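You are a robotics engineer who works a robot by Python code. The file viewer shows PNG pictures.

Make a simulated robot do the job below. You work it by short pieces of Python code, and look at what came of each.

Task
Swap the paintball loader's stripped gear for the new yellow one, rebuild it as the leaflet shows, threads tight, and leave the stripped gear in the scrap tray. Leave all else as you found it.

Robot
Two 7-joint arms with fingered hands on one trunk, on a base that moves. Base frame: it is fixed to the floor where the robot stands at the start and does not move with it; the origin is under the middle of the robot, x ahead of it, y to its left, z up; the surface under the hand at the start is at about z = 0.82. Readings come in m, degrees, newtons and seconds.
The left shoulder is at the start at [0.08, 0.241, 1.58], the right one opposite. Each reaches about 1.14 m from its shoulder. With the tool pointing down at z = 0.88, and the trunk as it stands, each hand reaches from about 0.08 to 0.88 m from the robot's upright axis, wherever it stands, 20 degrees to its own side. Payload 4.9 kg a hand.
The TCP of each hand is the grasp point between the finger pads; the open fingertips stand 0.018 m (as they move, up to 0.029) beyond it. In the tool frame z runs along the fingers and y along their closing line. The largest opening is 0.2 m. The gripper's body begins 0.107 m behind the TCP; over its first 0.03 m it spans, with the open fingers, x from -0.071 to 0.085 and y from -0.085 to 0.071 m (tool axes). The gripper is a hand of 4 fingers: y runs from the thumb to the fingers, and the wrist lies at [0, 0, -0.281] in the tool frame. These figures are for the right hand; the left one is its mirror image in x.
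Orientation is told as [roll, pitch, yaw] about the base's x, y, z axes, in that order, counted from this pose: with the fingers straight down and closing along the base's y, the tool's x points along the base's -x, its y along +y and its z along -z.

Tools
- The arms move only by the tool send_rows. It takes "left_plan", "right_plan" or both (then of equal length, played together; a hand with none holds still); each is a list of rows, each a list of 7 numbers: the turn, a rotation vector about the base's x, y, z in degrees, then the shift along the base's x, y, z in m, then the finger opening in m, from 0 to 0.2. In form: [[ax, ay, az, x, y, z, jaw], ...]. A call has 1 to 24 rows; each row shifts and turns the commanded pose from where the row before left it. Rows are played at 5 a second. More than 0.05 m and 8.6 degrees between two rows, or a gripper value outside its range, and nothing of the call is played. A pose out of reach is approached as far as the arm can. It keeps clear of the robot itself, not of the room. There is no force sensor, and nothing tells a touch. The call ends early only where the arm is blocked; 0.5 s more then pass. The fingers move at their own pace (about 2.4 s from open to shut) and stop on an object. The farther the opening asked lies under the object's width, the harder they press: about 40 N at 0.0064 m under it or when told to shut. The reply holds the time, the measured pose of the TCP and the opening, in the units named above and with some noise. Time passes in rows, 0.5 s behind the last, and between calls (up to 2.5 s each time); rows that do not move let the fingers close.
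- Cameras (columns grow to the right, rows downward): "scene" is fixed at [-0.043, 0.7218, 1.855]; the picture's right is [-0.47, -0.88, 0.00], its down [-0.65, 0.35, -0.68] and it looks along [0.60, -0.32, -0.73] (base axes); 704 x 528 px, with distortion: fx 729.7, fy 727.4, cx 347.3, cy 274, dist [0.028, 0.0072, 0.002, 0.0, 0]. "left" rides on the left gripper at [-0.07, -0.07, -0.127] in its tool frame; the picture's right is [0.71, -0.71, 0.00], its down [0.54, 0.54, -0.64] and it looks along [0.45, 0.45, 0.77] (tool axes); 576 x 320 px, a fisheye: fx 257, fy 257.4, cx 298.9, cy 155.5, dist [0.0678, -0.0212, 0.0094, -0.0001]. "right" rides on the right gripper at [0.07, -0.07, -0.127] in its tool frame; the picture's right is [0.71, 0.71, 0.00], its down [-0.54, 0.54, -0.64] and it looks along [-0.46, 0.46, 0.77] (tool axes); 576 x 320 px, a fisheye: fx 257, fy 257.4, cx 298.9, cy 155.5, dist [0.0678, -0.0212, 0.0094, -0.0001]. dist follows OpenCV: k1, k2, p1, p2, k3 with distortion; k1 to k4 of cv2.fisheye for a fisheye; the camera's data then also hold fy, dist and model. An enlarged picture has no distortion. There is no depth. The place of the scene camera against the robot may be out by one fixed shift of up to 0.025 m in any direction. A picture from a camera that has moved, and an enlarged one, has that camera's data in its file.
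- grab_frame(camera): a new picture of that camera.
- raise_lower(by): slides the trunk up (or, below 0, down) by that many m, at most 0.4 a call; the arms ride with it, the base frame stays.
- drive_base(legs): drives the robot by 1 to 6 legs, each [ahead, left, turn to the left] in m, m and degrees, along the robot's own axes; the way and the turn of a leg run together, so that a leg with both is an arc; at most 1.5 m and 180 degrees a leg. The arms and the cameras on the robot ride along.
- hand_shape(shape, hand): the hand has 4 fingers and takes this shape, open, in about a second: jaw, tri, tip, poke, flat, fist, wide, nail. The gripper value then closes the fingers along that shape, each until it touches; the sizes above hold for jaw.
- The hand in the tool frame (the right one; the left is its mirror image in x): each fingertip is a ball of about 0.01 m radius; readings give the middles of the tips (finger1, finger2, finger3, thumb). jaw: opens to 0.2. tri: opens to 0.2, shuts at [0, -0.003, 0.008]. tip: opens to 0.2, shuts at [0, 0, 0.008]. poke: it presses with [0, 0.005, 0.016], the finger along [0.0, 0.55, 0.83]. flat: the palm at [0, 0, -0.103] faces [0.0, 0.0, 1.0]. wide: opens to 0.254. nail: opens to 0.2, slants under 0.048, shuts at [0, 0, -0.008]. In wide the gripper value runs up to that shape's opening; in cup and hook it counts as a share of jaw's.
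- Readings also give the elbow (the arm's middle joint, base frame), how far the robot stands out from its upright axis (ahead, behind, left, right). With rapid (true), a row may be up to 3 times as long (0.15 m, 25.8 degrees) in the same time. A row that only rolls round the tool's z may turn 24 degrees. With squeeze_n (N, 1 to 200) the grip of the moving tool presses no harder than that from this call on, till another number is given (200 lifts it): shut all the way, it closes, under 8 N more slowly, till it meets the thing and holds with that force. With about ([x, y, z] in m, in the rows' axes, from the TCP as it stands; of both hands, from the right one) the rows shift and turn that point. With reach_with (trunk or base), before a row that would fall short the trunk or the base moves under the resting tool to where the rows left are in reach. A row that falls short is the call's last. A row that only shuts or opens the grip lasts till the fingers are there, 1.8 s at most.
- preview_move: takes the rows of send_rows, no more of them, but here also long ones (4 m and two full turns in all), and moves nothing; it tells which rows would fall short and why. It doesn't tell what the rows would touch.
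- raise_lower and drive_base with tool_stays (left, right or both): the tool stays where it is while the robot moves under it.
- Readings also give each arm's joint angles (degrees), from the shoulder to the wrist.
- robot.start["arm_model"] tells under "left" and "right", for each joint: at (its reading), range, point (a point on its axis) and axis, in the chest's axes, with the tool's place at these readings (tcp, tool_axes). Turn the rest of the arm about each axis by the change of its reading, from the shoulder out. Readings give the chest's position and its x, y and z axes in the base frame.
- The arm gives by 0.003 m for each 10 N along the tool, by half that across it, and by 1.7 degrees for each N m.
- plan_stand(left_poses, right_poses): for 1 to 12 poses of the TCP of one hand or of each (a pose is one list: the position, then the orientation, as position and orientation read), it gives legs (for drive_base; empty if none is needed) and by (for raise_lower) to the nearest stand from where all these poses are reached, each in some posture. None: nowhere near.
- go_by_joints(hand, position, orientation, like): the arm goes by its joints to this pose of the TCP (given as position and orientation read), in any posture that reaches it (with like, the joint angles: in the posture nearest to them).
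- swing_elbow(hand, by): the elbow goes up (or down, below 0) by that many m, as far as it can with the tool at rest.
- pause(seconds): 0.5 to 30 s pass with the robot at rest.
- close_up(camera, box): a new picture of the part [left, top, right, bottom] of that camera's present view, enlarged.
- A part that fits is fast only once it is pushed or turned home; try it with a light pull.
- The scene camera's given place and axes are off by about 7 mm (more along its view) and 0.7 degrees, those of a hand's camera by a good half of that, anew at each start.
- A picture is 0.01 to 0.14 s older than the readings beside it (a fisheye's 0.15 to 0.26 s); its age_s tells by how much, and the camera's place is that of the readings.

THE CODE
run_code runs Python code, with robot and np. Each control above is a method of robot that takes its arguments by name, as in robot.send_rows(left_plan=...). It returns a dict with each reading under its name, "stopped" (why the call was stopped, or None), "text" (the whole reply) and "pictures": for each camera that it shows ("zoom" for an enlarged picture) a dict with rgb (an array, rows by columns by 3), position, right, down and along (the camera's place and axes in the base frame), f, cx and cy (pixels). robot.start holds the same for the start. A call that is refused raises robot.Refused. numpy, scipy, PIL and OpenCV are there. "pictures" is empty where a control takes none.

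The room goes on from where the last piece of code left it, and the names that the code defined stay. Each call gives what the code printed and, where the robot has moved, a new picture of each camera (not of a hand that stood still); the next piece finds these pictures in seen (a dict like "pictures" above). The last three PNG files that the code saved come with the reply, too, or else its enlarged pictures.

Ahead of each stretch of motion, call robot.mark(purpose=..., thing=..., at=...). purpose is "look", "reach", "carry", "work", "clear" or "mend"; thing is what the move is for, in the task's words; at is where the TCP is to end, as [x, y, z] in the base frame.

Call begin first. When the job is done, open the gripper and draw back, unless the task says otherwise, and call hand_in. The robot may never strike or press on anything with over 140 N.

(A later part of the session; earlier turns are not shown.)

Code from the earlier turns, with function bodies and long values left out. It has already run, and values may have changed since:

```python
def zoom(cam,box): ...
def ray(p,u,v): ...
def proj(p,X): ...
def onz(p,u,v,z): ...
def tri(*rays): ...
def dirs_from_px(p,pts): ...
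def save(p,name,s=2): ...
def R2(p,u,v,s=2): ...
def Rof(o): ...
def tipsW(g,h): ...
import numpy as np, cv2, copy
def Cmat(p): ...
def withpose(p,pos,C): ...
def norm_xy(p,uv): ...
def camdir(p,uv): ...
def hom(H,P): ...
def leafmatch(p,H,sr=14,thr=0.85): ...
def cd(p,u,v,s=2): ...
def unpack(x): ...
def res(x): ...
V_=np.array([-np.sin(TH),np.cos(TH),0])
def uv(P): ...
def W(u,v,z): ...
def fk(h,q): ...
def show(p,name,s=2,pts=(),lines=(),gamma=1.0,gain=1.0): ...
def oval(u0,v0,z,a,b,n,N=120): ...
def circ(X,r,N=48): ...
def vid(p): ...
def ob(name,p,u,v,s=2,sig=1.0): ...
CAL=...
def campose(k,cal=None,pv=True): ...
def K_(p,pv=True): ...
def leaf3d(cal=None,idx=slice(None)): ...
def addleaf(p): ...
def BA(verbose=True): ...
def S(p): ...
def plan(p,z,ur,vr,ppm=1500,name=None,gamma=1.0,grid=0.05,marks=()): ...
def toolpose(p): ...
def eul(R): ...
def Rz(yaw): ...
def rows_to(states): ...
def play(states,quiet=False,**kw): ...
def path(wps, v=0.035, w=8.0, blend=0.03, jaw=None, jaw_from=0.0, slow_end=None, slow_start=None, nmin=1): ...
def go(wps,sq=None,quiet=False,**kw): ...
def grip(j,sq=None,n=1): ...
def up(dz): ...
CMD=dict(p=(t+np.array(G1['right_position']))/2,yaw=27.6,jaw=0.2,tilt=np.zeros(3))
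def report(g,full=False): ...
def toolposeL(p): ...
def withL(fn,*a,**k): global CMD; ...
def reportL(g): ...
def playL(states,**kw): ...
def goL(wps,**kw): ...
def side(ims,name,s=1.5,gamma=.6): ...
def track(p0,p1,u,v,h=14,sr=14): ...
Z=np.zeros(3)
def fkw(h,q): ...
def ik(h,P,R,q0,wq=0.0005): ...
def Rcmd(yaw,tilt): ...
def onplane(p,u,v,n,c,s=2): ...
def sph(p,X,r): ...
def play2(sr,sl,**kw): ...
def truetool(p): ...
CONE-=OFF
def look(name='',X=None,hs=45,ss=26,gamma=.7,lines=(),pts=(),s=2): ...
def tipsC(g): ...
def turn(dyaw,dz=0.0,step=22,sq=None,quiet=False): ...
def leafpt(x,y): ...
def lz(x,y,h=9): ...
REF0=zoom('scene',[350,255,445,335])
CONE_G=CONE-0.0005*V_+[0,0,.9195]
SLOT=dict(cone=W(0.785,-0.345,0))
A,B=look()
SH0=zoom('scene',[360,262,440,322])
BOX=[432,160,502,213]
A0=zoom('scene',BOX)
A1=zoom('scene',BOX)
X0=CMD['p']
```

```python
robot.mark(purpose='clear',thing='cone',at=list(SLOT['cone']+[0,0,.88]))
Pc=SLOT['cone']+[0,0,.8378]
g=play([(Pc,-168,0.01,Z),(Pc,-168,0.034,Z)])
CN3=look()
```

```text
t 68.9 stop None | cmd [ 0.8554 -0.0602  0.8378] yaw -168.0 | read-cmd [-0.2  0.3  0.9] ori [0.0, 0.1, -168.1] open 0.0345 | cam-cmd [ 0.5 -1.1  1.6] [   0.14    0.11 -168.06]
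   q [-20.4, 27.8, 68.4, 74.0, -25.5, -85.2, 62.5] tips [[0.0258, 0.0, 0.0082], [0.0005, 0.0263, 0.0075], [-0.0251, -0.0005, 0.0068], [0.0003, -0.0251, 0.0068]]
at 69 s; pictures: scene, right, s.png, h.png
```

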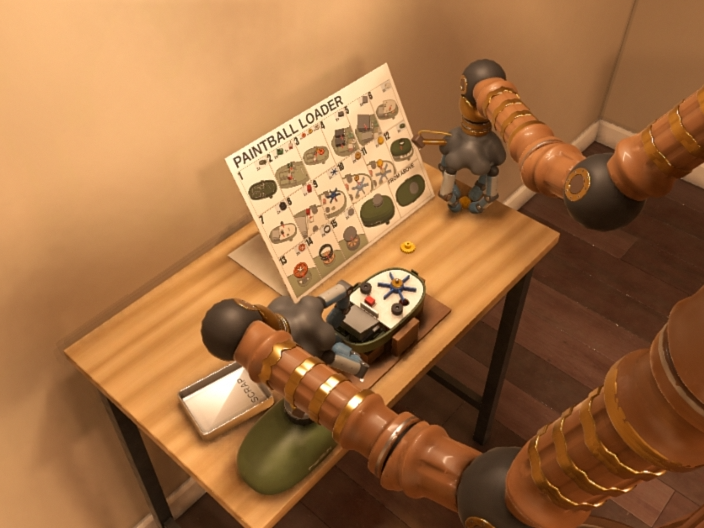

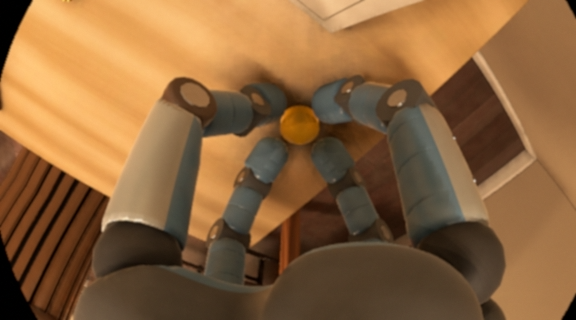

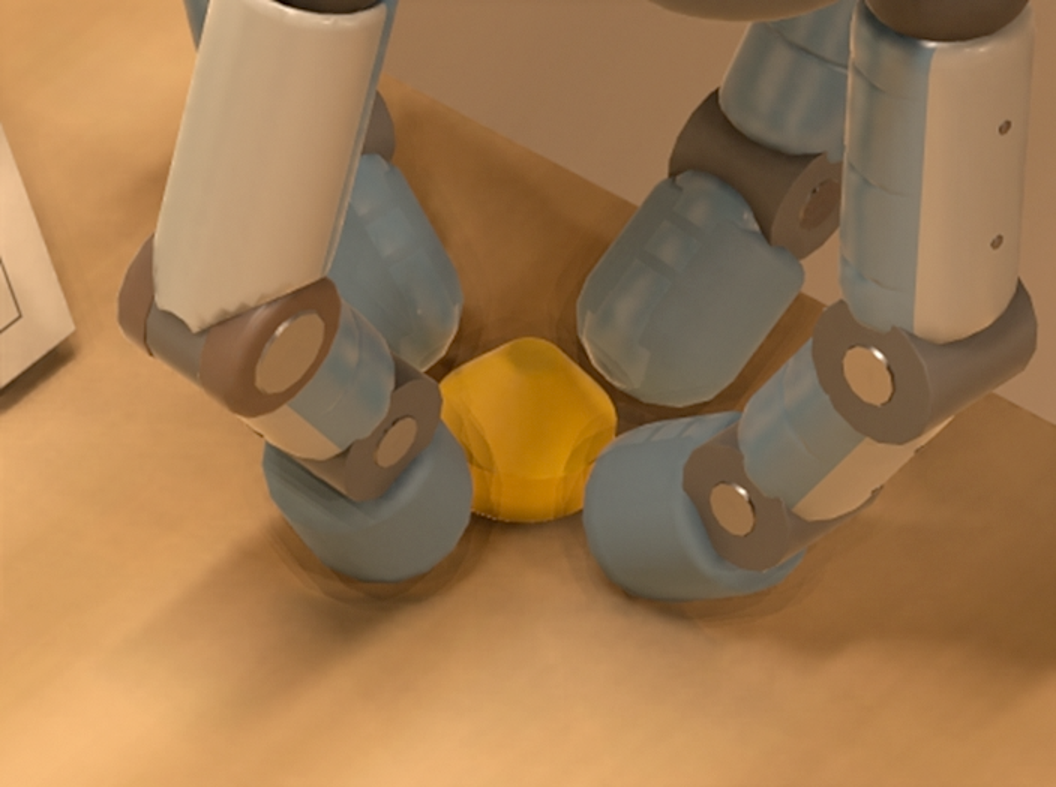

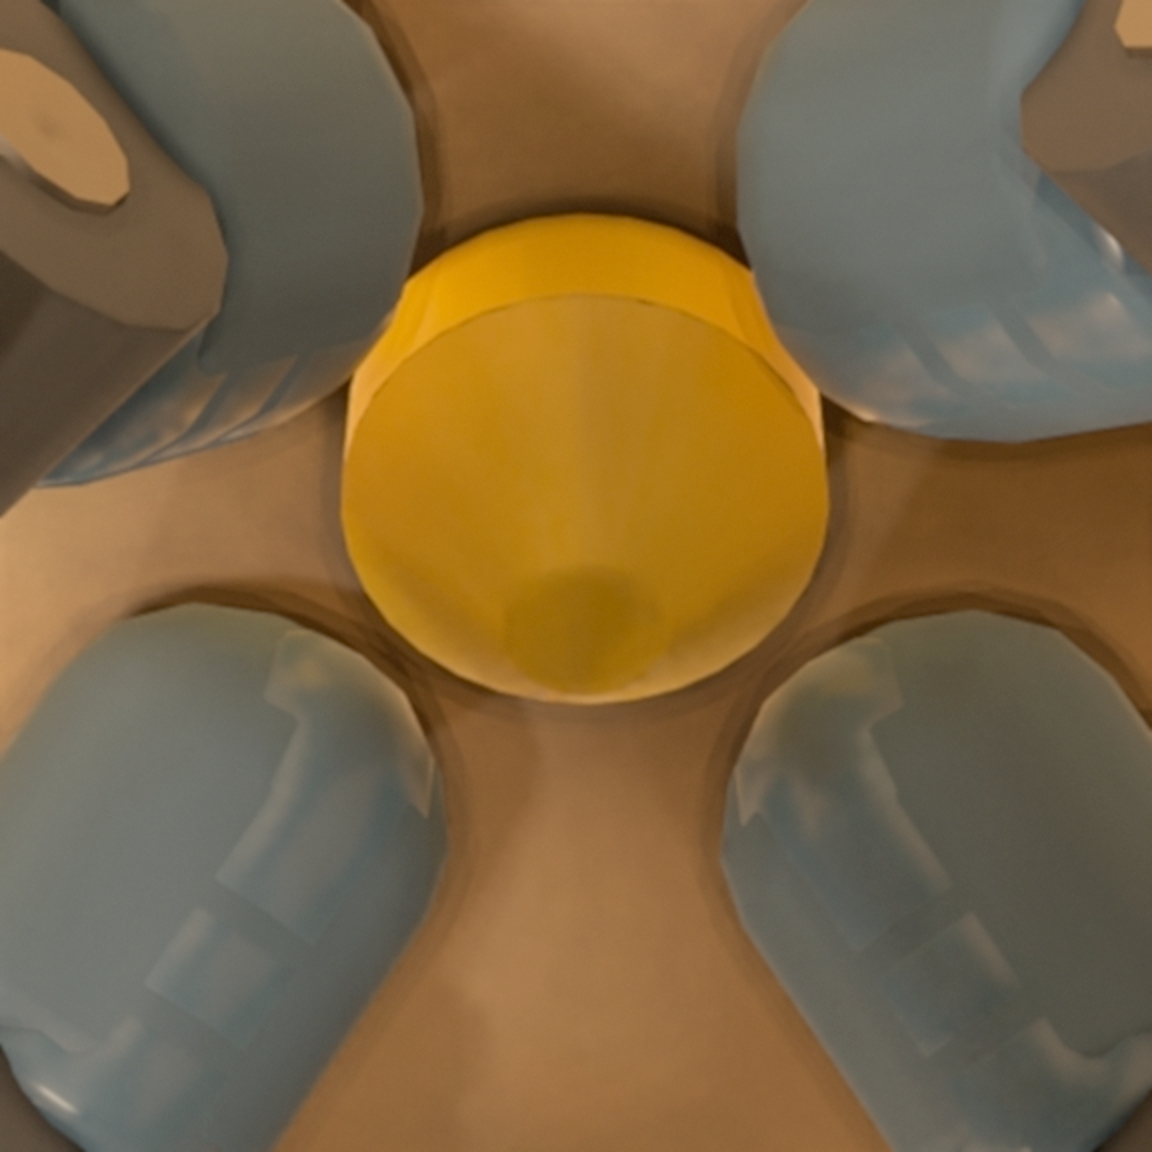

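```python
CONE_T=Pc.copy()
SHAFT=W(0.7034,-0.0112,0)
robot.mark(purpose='reach',thing='paddle with its washer',at=list(SHAFT+[0,0,.909]))
g=go([(SLOT['cone']+[0,0,.90],-168),(W(0.703,-0.075,0.965),-190.3)],slow_start=0.008,quiet=True)
g=robot.hand_shape(shape='tip',hand='right');CMD['jaw']=0.2;report(g)
V5=zoom('right',[150,0,300,130]);show(V5,'a.png',gamma=.8)
```

```text
t 72.7 stop None | cmd [0.6871 0.1664 0.965 ] yaw -190.3 | read-cmd [ 0.3  0.8 -0.8] ori [0.1, -0.1, 170.1] open 0.1920 | cam-cmd [-0.8 -1.1  1.6] [  0.14  -0.01 170.11]
   q [-72.6, 26.2, 86.3, 104.6, -26.9, -104.6, 107.1] tips [[0.1439, -0.0004, -0.0109], [0.0004, 0.1089, 0.0092], [-0.1368, 0.0001, -0.0062], [-0.0004, -0.1103, 0.0077]]
at 73 s; pictures: scene, right, a.png
```

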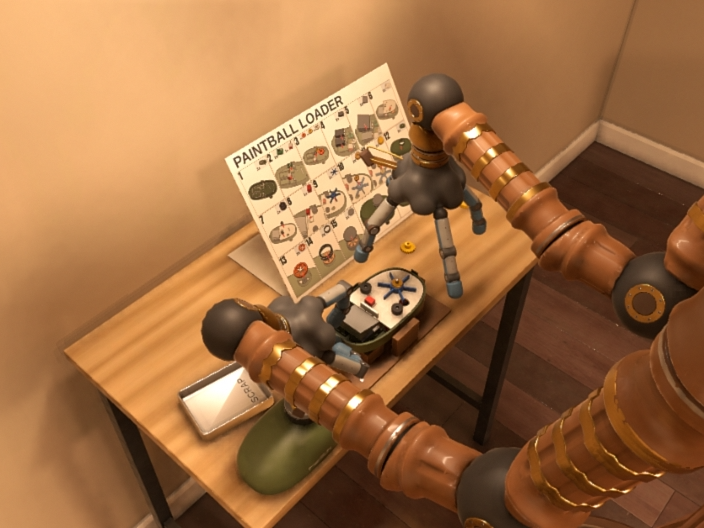

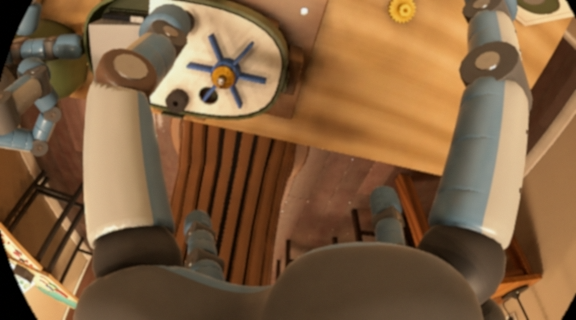

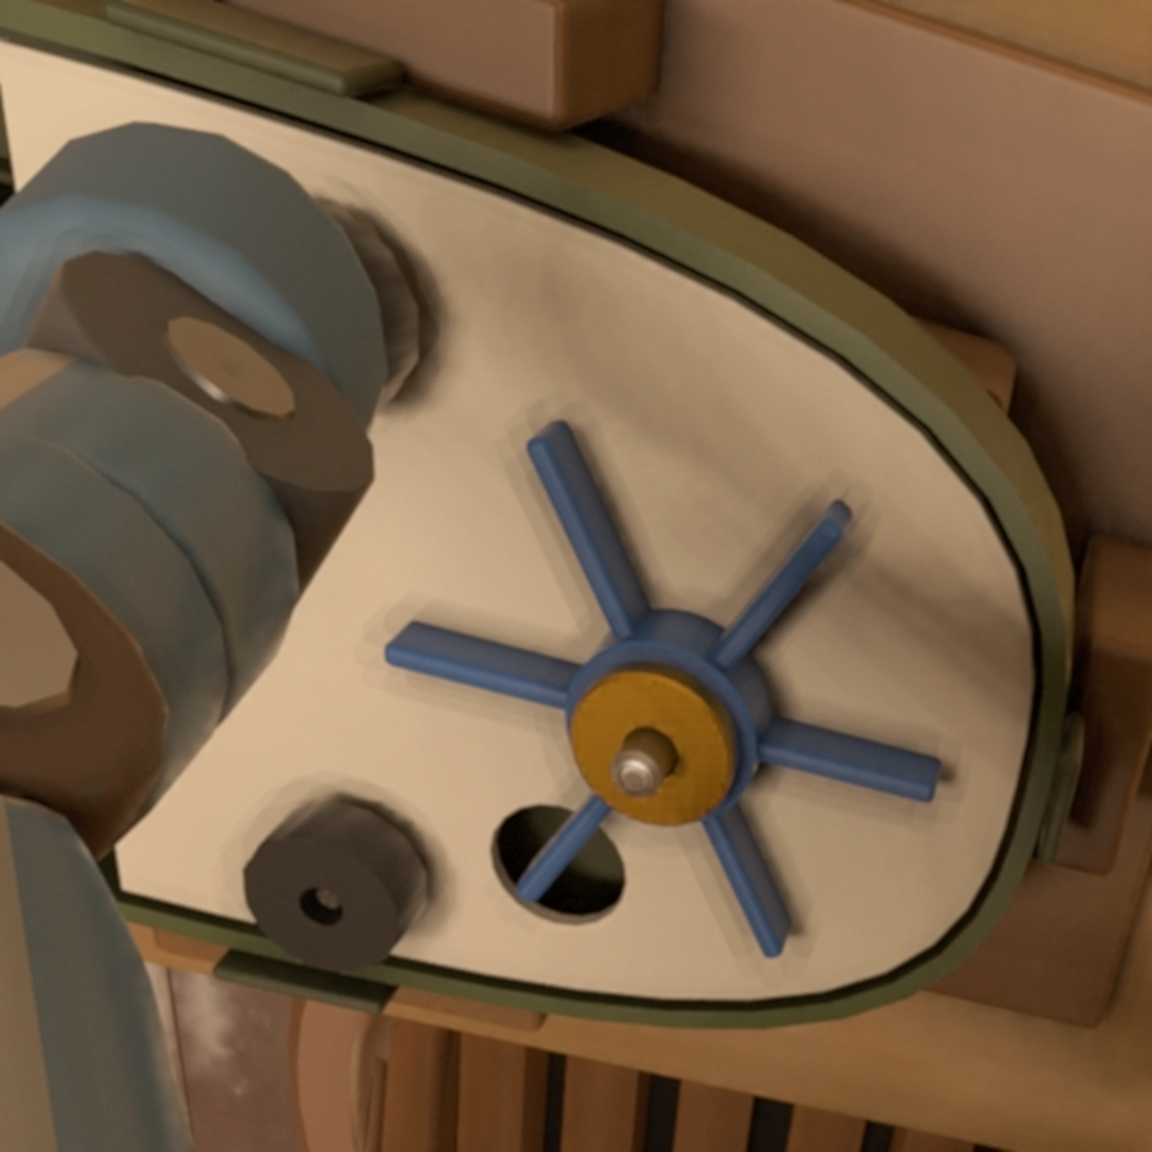

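```python
V5b=zoom('right',[280,0,330,35]);V5c=zoom('right',[380,0,425,30])
def blob(p,X,r=40,kind='bright'):
    c=proj(K_(p),X)[0];x0,y0=int(c[0]),int(c[1]);a=p['rgb'][max(0,y0-r):y0+r,max(0,x0-r):x0+r].astype(float)
    m=(a[...,2]/np.maximum(a[...,0],1)>0.62)&(a.sum(2)>np.percentile(a.sum(2),55))
    n,lab,stt,cen=cv2.connectedComponentsWithStats(m.astype(np.uint8));k=1+np.argmax(stt[1:,4]);return cen[k]+[max(0,x0-r),max(0,y0-r)],c
side([V5b['rgb'],V5c['rgb']],'a.png',1,1)
print(blob(V5b,CAL['pts']['screw_fr'],70),proj(K_(V5c),CAL['pts']['gear']))
```

```text
(array([281.1261, 227.0828]), array([286.0292, 210.9638])) [[319.3476 233.9469]]
at 73 s; pictures: a.png
```

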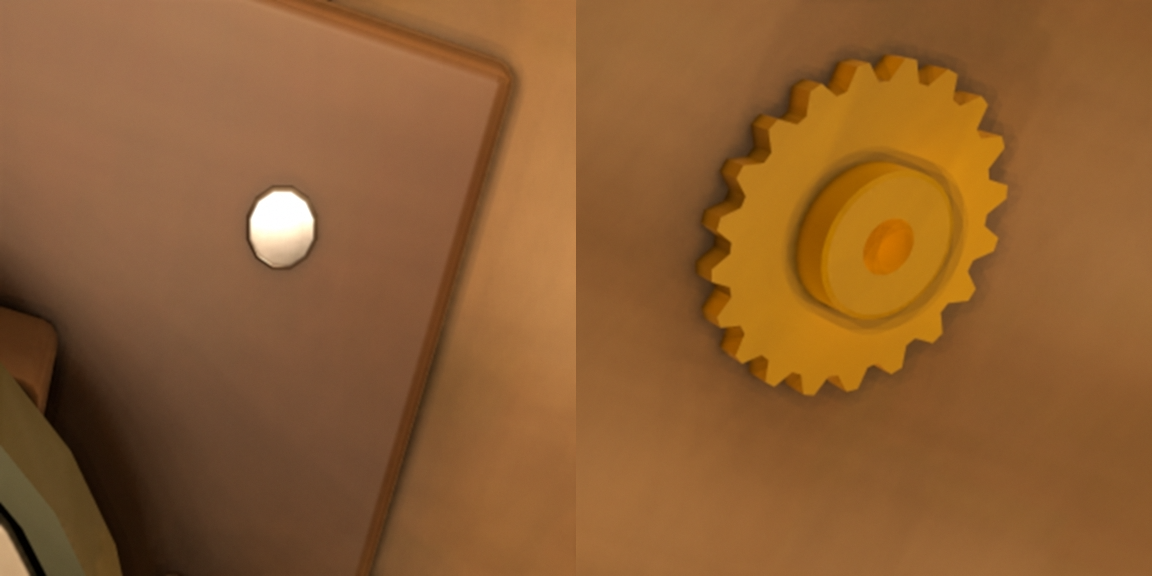

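```python
ob('screw_fr',V5b,281.5,227,1,sig=2);ob('gear',V5c,888-576,246.5,1,sig=2)
ob('shaft',V5,634,771,sig=1.5);ob('shaft',SH0,651,297,sig=2);ob('nutN2',V5,321,905,sig=1.5);ob('nutN2',SH0,655,791,sig=2);ob('feed2',V5,559,864,sig=2);ob('feed2',SH0,775,707,sig=3)
BA()
t,R=truetool(V5);print(np.round(uv(t-CMD['p'])*1000,1),eul(R))
for a in [(541,445),(833,529),(934,790),(772,948),(526,891),(390,656)]:
    X=onz(K_(V5),a[0]/2,a[1]/2,0.898)-CAL['pts']['shaft'];X=uv(X);print(np.round(np.hypot(X[0],X[1]),4),np.round(np.degrees(np.arctan2(X[1],X[0])),1))
```

```text
rms 0.594563578607004 scene [-0.0113 -0.0094 -0.0087 -0.0009 -0.0056 -0.0035] mount [-0.0003  0.0019  0.002  -0.0032 -0.0038 -0.0015] +- [0.0005 0.0011 0.0013 0.0011 0.0016 0.0018]
  view [ 0.516 -0.001  1.164] [-0.7 -0.3 -0.4] [ 0.05  0.05 -0.08]
  view [0.549 0.301 1.164] [0.2 0.2 0.2] [-0.07 -0.02 -0.1 ]
  view [0.554 0.239 1.114] [ 0.3  0.  -0.8] [ 0.02  0.01 -0.05]
  view [0.582 0.42  1.113] [ 0.1 -0.2  0.6] [-0.09  0.    0.11]
  view [0.759 0.261 1.091] [-0.9 -0.1  0.4] [0.06 0.02 0.4 ]
  view [0.767 0.222 1.093] [ 0.7  0.4 -0.1] [-0.01 -0.03 -0.08]
   F [0.5875 0.2772 0.9   ] uv [0.6465 0.063 ] sd mm [0.4 0.5 1.8] [0.5, 1.1, 0.6]
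   c_fl [0.6765 0.4147 0.8237] uv [0.7767 0.1624] sd mm [0.9 0.7 2.2] [0.2, 0.2]
   c_nl [0.5375 0.365  0.8228] uv [0.6291 0.1624] sd mm [0.5 0.7 1.9] [0.5, 0.4, 0.6, 0.4]
   c_nr [0.6208 0.133  0.8237] uv [ 0.6293 -0.084 ] sd mm [0.6 0.6 1.9] [0.9, 2.1, 1.3]
   cone [0.6649 0.2264 0.9241] uv [ 0.7023 -0.011 ] sd mm [0.4 0.4 1.7] [0.9, 0.7, 1.0]
   deckF [0.6883 0.3141 0.8844] uv [0.7539 0.0637] sd mm [1.3 1.  2.6] [0.2, 0.2]
   deckN [0.5921 0.2807 0.8859] uv [0.6521 0.0647] sd mm [0.4 0.5 1.8] [0.2, 0.1]
   feed [0.6318 0.2305 0.8859] uv [0.6726 0.004 ] sd mm [0.4 0.4 1.7] [0.6, 0.4, 0.3]
   feed2 [0.6329 0.2307 0.8856] uv [0.6736 0.0038] sd mm [0.5 0.4 1.7] [0.2, 0.2]
   gear [0.799  0.1167 0.8333] uv [ 0.7916 -0.1595] sd mm [0.6 0.6 1.8] [0.7, 0.3, 0.3, 1.5, 2.1, 0.3]
   nutF [0.6849 0.2776 0.9007] uv [0.7384 0.0304] sd mm [0.4 0.4 1.7] [0.9, 0.8, 0.8]
   nutN [0.6173 0.2539 0.9009] uv [0.6668 0.0309] sd mm [0.3 0.4 1.7] [0.3, 0.4, 1.2]
   nutN2 [0.6185 0.254  0.9006] uv [0.6679 0.0307] sd mm [0.4 0.4 1.7] [0.8, 0.8]
   rampF [0.6475 0.3561 0.9047] uv [0.7296 0.117 ] sd mm [0.8 0.6 2.1] [0.2, 0.2]
   screw_fr [0.7352 0.194  0.827 ] uv [ 0.7576 -0.0652] sd mm [0.5 0.4 1.8] [0.3, 0.2, 0.1, 0.3]
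   screw_nl [0.5619 0.3538 0.8265] uv [0.6483 0.1437] sd mm [0.5 0.5 1.8] [0.8, 0.2, 0.9, 0.7, 0.8]
   shaft [0.6663 0.2266 0.912 ] uv [ 0.7037 -0.0113] sd mm [0.4 0.4 1.7] [0.4, 0.5]
   trayP [0.6622 0.5396 0.8182] uv [0.8054 0.2848] sd mm [1.4 1.1 2.6] [0.7, 1.0]
[-0.3 -0.6  1.5] [  0.1451   0.0185 170.0217]
0.0331 27.8
0.0339 -31.2
0.0347 -89.1
0.033 -148.7
0.0324 150.4
0.0327 90.0
at 73 s; pictures: none, as the robot has not moved
```

```python
OFF=W(0.0002,0.0,0)
SHAFT=CAL['pts']['shaft']*[1,1,0]-OFF
g=go([(SHAFT+[0,0,.96],-190.3),(SHAFT+[0,0,.928],-190.3)],jaw=0.04,v=0.012,slow_start=0.012,slow_end=0.006)
PD0=look(hs=60)
```

```text
t 74.8 stop None | cmd [0.6661 0.2265 0.928 ] yaw -190.3 | read-cmd [-1.8  0.2 -0.1] ori [0.1, -0.1, 170.1] open 0.0709 | cam-cmd [-0.5  0.8  1.1] [ -0.     0.01 170.09]
   q [-76.1, 28.0, 86.0, 97.5, -28.1, -98.4, 113.8] tips [[0.1462, -0.0007, -0.0131], [-0.0005, 0.0402, 0.0091], [-0.1461, -0.0006, -0.0133], [-0.0005, -0.0519, 0.008]]
at 75 s; pictures: scene, right, s.png, h.png
```

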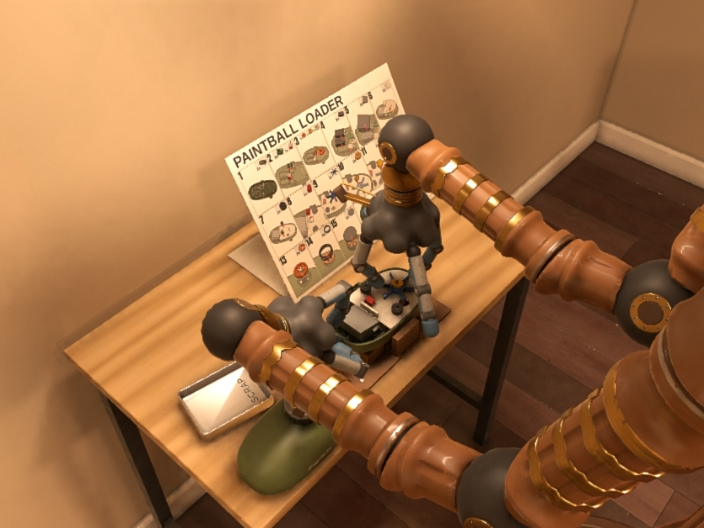

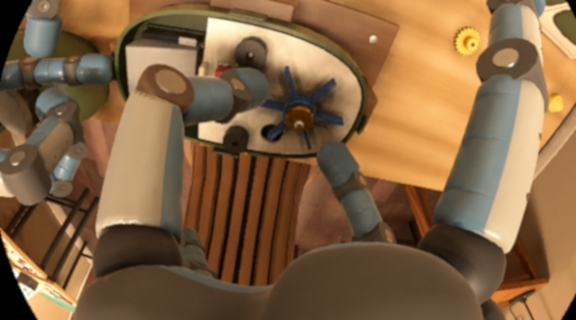

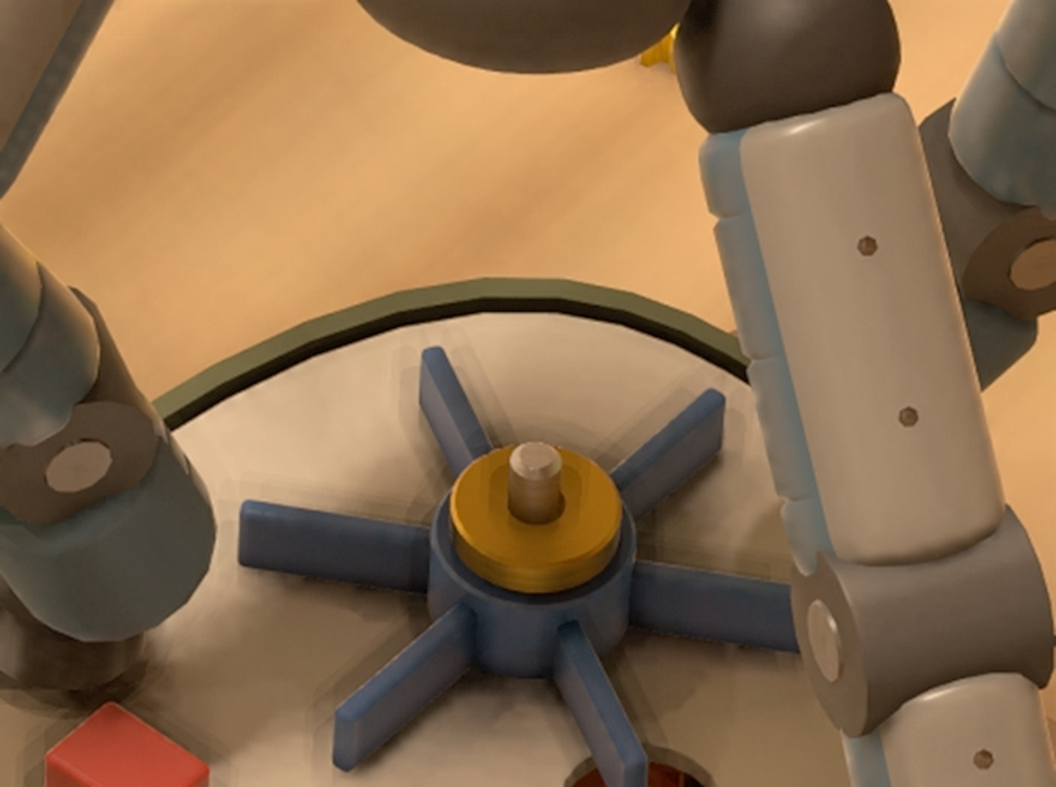

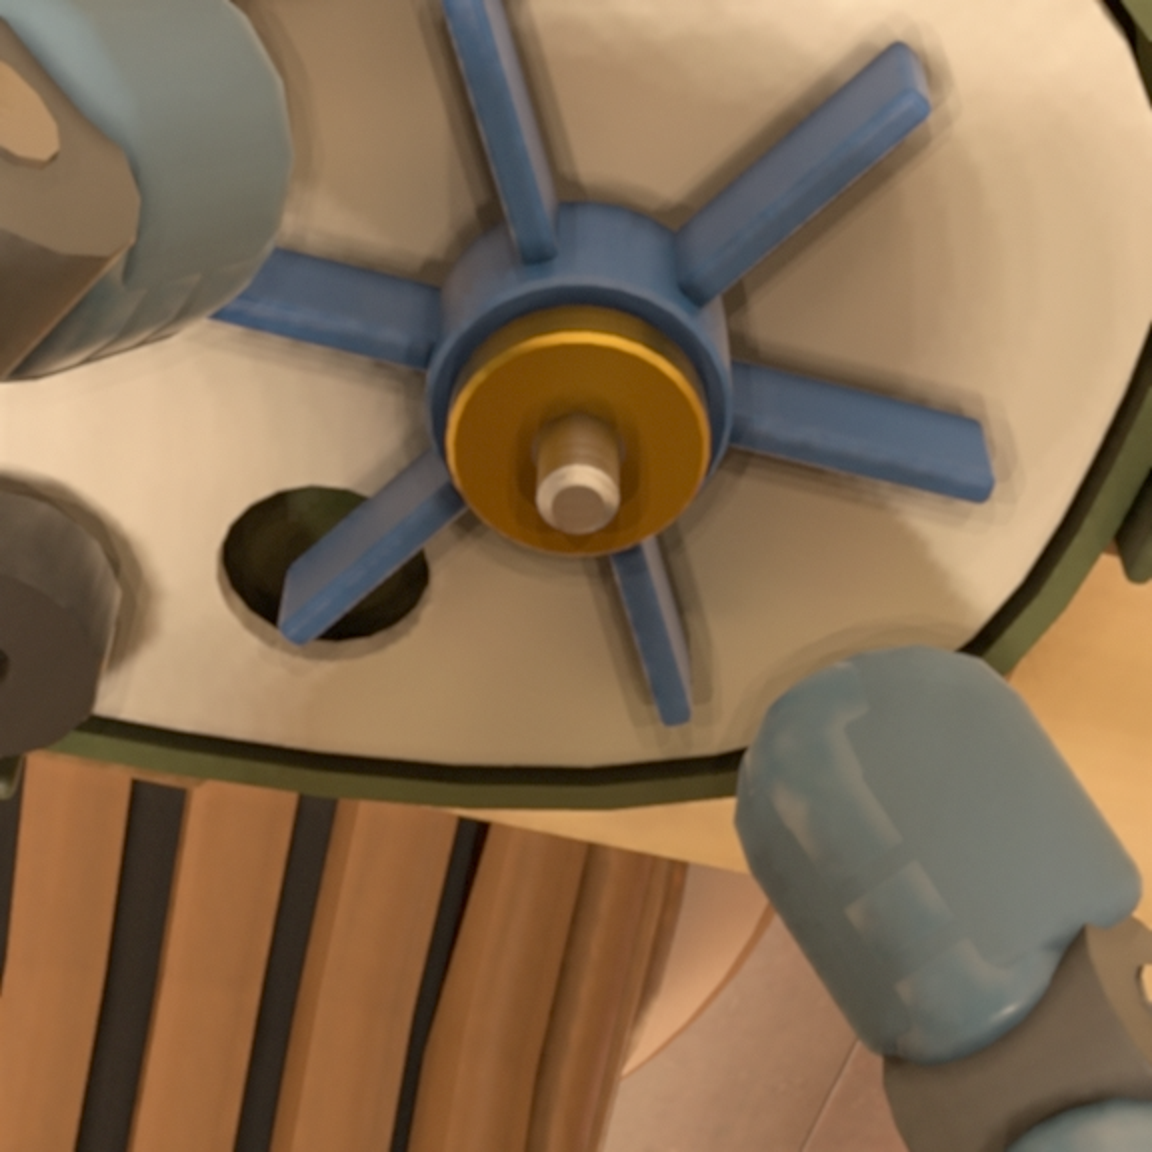

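```python
g=play([(SHAFT+[0,0,z],-190.3,0.038,Z) for z in (.927,.924,.919,.914,.911,.9095)])
PD1=look(hs=60)
```

```text
t 76.9 stop None | cmd [0.6661 0.2265 0.9095] yaw -190.3 | read-cmd [-2.4  0.9  0.1] ori [0.1, -0.1, 170.1] open 0.0365 | cam-cmd [-0.4  0.8  0.7] [  0.03   0.08 170.09]
   q [-76.2, 27.4, 86.6, 95.4, -27.4, -96.2, 114.4] tips [[0.1433, 0.0003, -0.0114], [0.0002, 0.0275, 0.0071], [-0.1463, 0.0006, -0.0126], [-0.0003, -0.029, 0.0086]]
at 77 s; pictures: scene, right, s.png, h.png
```

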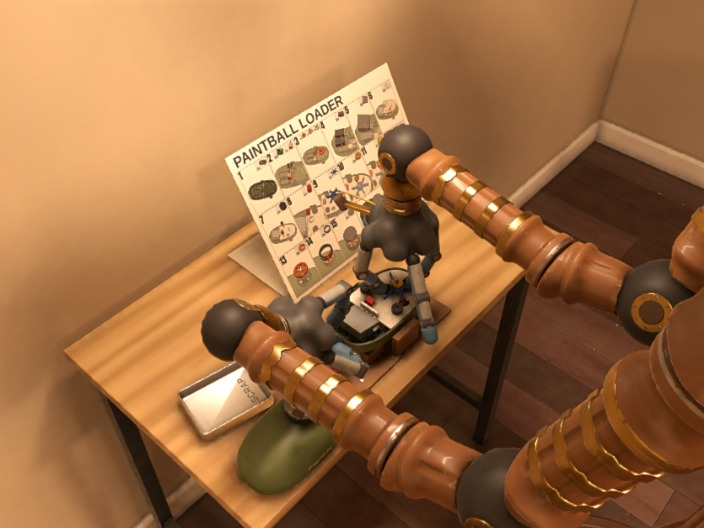

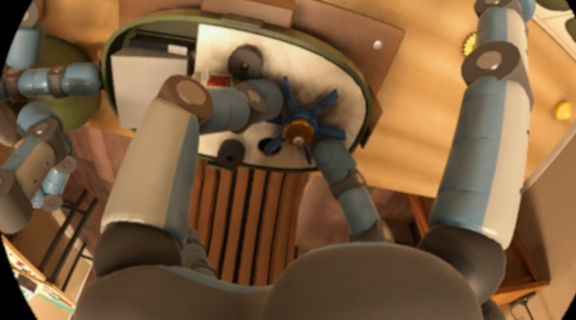

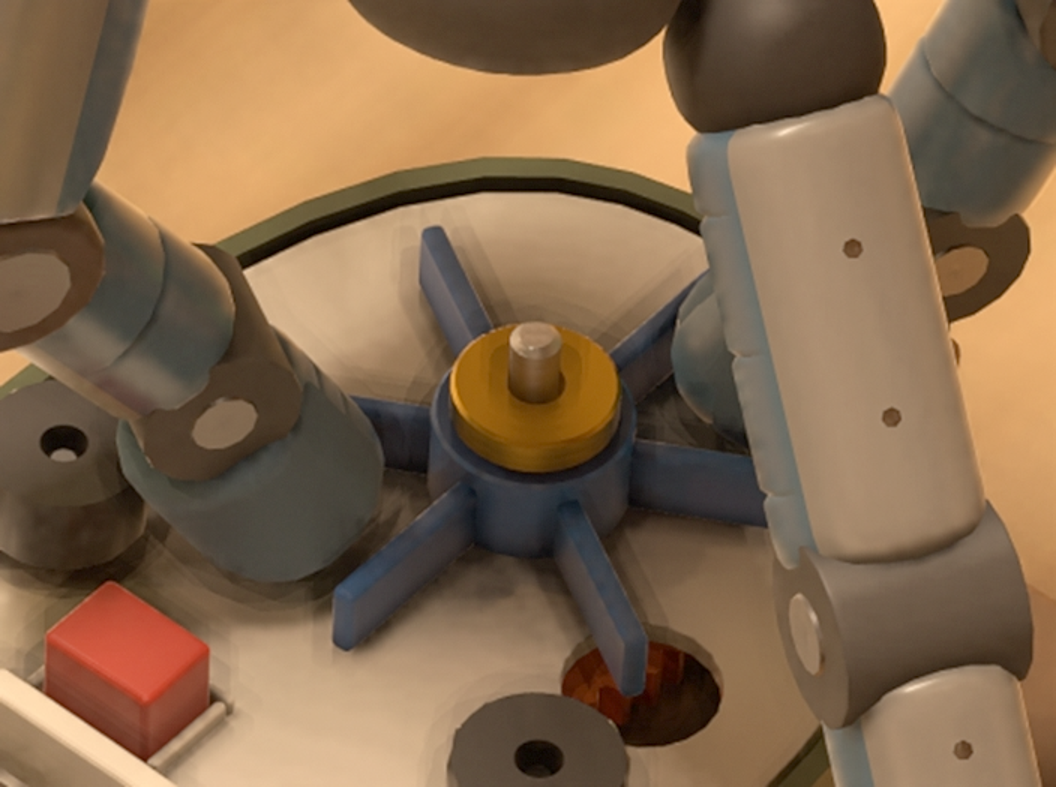

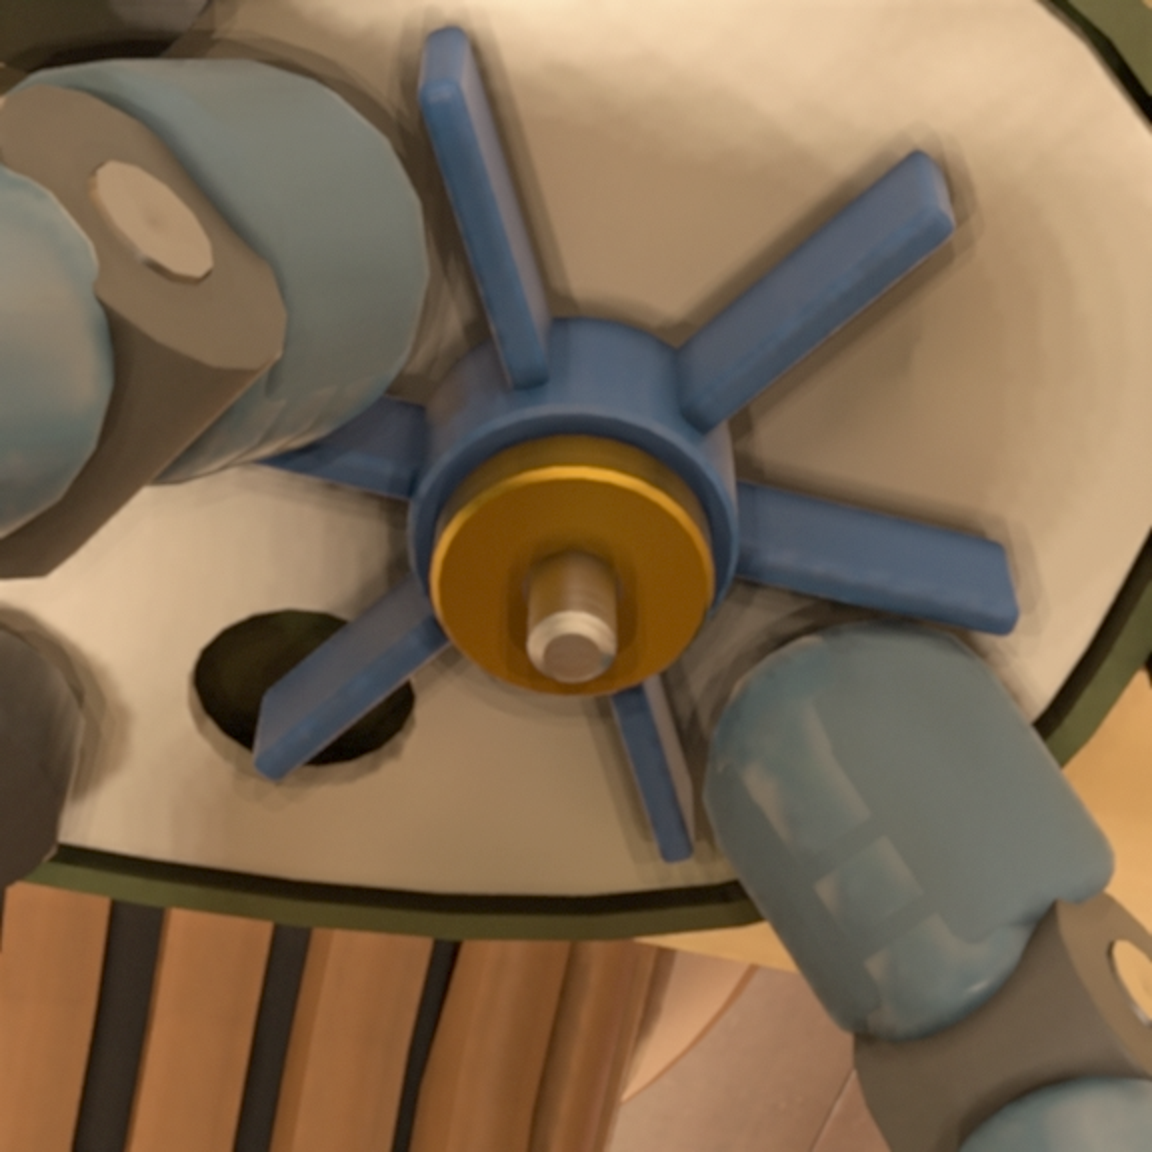

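```python
PAD_G=SHAFT+[0,0,.9078]
g=play([(PAD_G,-190.3,0.038,Z),(PAD_G,-190.3,0.005,Z)],squeeze_n=15)
PD2=look('1',hs=60)
robot.mark(purpose='carry',thing='paddle with its washer',at=list(W(0.66,-0.345,.838)))
g=play([(PAD_G+[0,0,dz],-190.3,0.005,Z) for dz in (.002,.005)])
PD3=look('2',hs=60)
```

```text
t 78.3 stop None | cmd [0.6661 0.2265 0.9078] yaw -190.3 | read-cmd [ 0.6 -0.2  0.9] ori [0.2, 0.0, 170.1] open 0.0122 | cam-cmd [-0.7  0.9  3.4] [  0.2   -0.04 170.09]
   q [-75.9, 27.5, 86.4, 95.1, -27.5, -96.1, 114.4] tips [[0.1303, -0.0007, 0.0003], [0.0003, 0.018, 0.0086], [-0.1301, -0.0003, -0.0003], [0.0, -0.0167, 0.0094]]
t 79.8 stop None | cmd [0.6661 0.2265 0.9128] yaw -190.3 | read-cmd [ 0.5 -0.7  0.3] ori [0.1, -0.1, 170.1] open 0.0110 | cam-cmd [0.6 0.6 0.9] [  0.05  -0.07 170.12]
   q [-76.0, 27.5, 86.5, 95.7, -27.5, -96.6, 114.2] tips [[0.1156, -0.0005, 0.0055], [-0.0009, 0.0184, 0.0083], [-0.1147, -0.0004, 0.0057], [0.0, -0.0167, 0.0094]]
at 80 s; pictures: scene, right, h1.png, s2.png, h2.png
```

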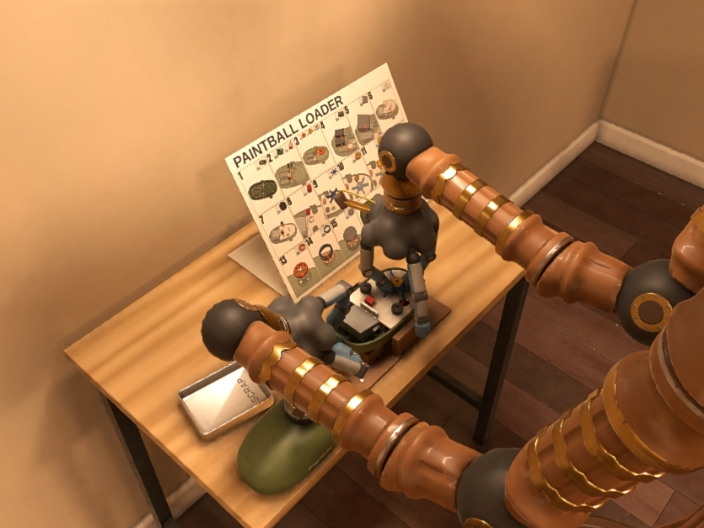

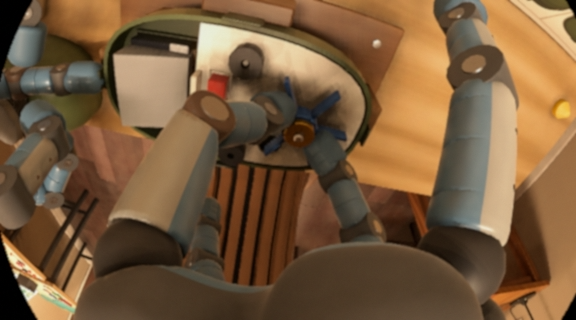

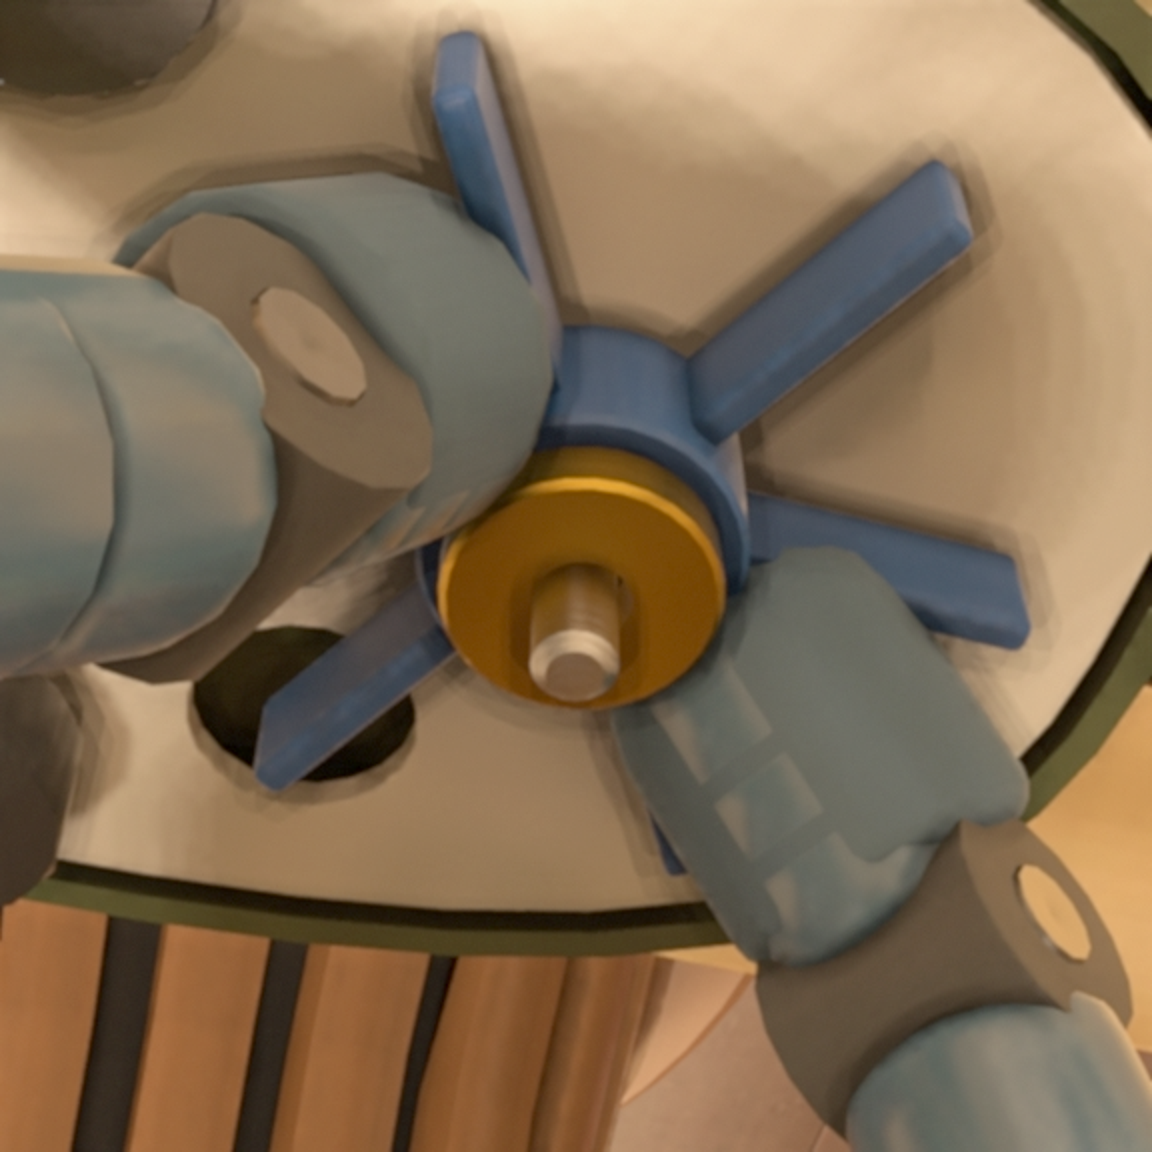

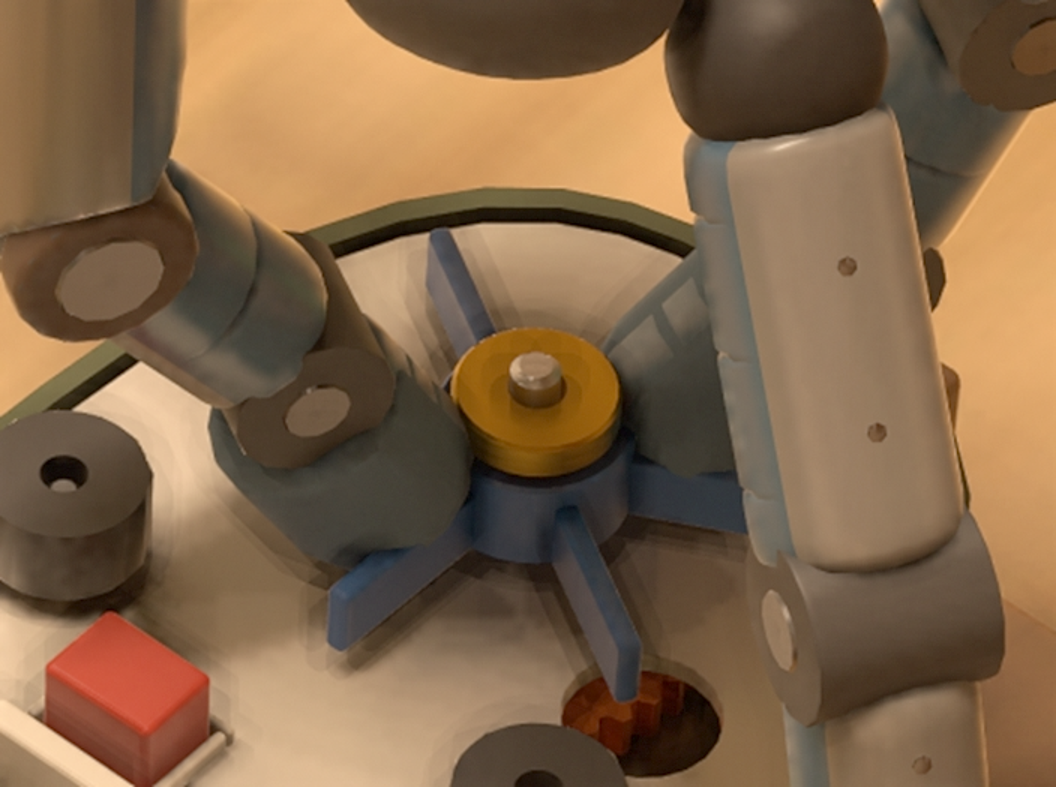

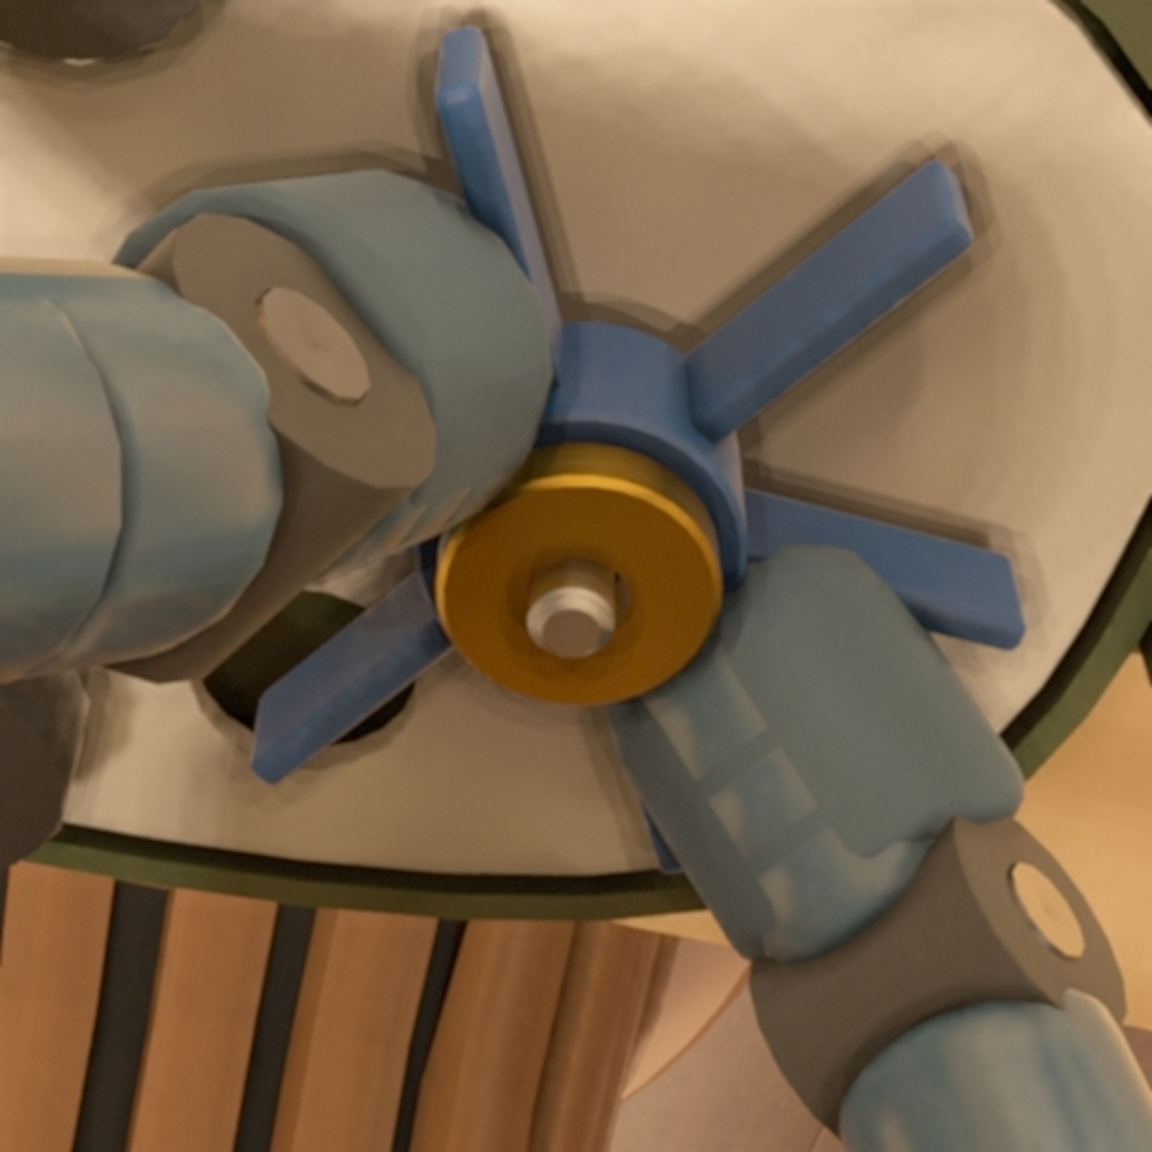

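```python
SLOT['pad']=W(0.66,-0.34,0)
s_=[(PAD_G+[0,0,dz],-190.3,0.005,Z) for dz in (.010,.016,.023,.030)]
sv=dict(CMD);CMD.update(p=s_[-1][0]);s_+=path([(PAD_G+[0,0,.055],-190.3),(SLOT['pad']+[0,0,.93],-190.3),(SLOT['pad']+[0,0,.843],-190.3)],v=0.028,slow_start=0.009,slow_end=0.005);CMD.update(sv)
print(len(s_));g=play(s_)
PD4=look(hs=60)
SH1=zoom('scene',[345,255,441,327]);show(SH1,'a.png',gamma=.8)
```

```text
23
t 85.3 stop None | cmd [ 0.736  -0.0976  0.843 ] yaw -190.3 | read-cmd [-0.6  0.1  0.3] ori [0.1, 0.0, 169.5] open 0.0098 | cam-cmd [ 0.3 -0.1  1.8] [  0.04  -0.13 169.62]
   q [-57.1, 11.1, 94.7, 94.6, -11.0, -93.6, 89.7] tips [[0.1144, -0.0001, 0.006], [-0.0004, 0.0184, 0.0107], [-0.1147, -0.0004, 0.0057], [0.0, -0.0167, 0.0094]]
at 85 s; pictures: scene, right, s.png, h.png, a.png
```

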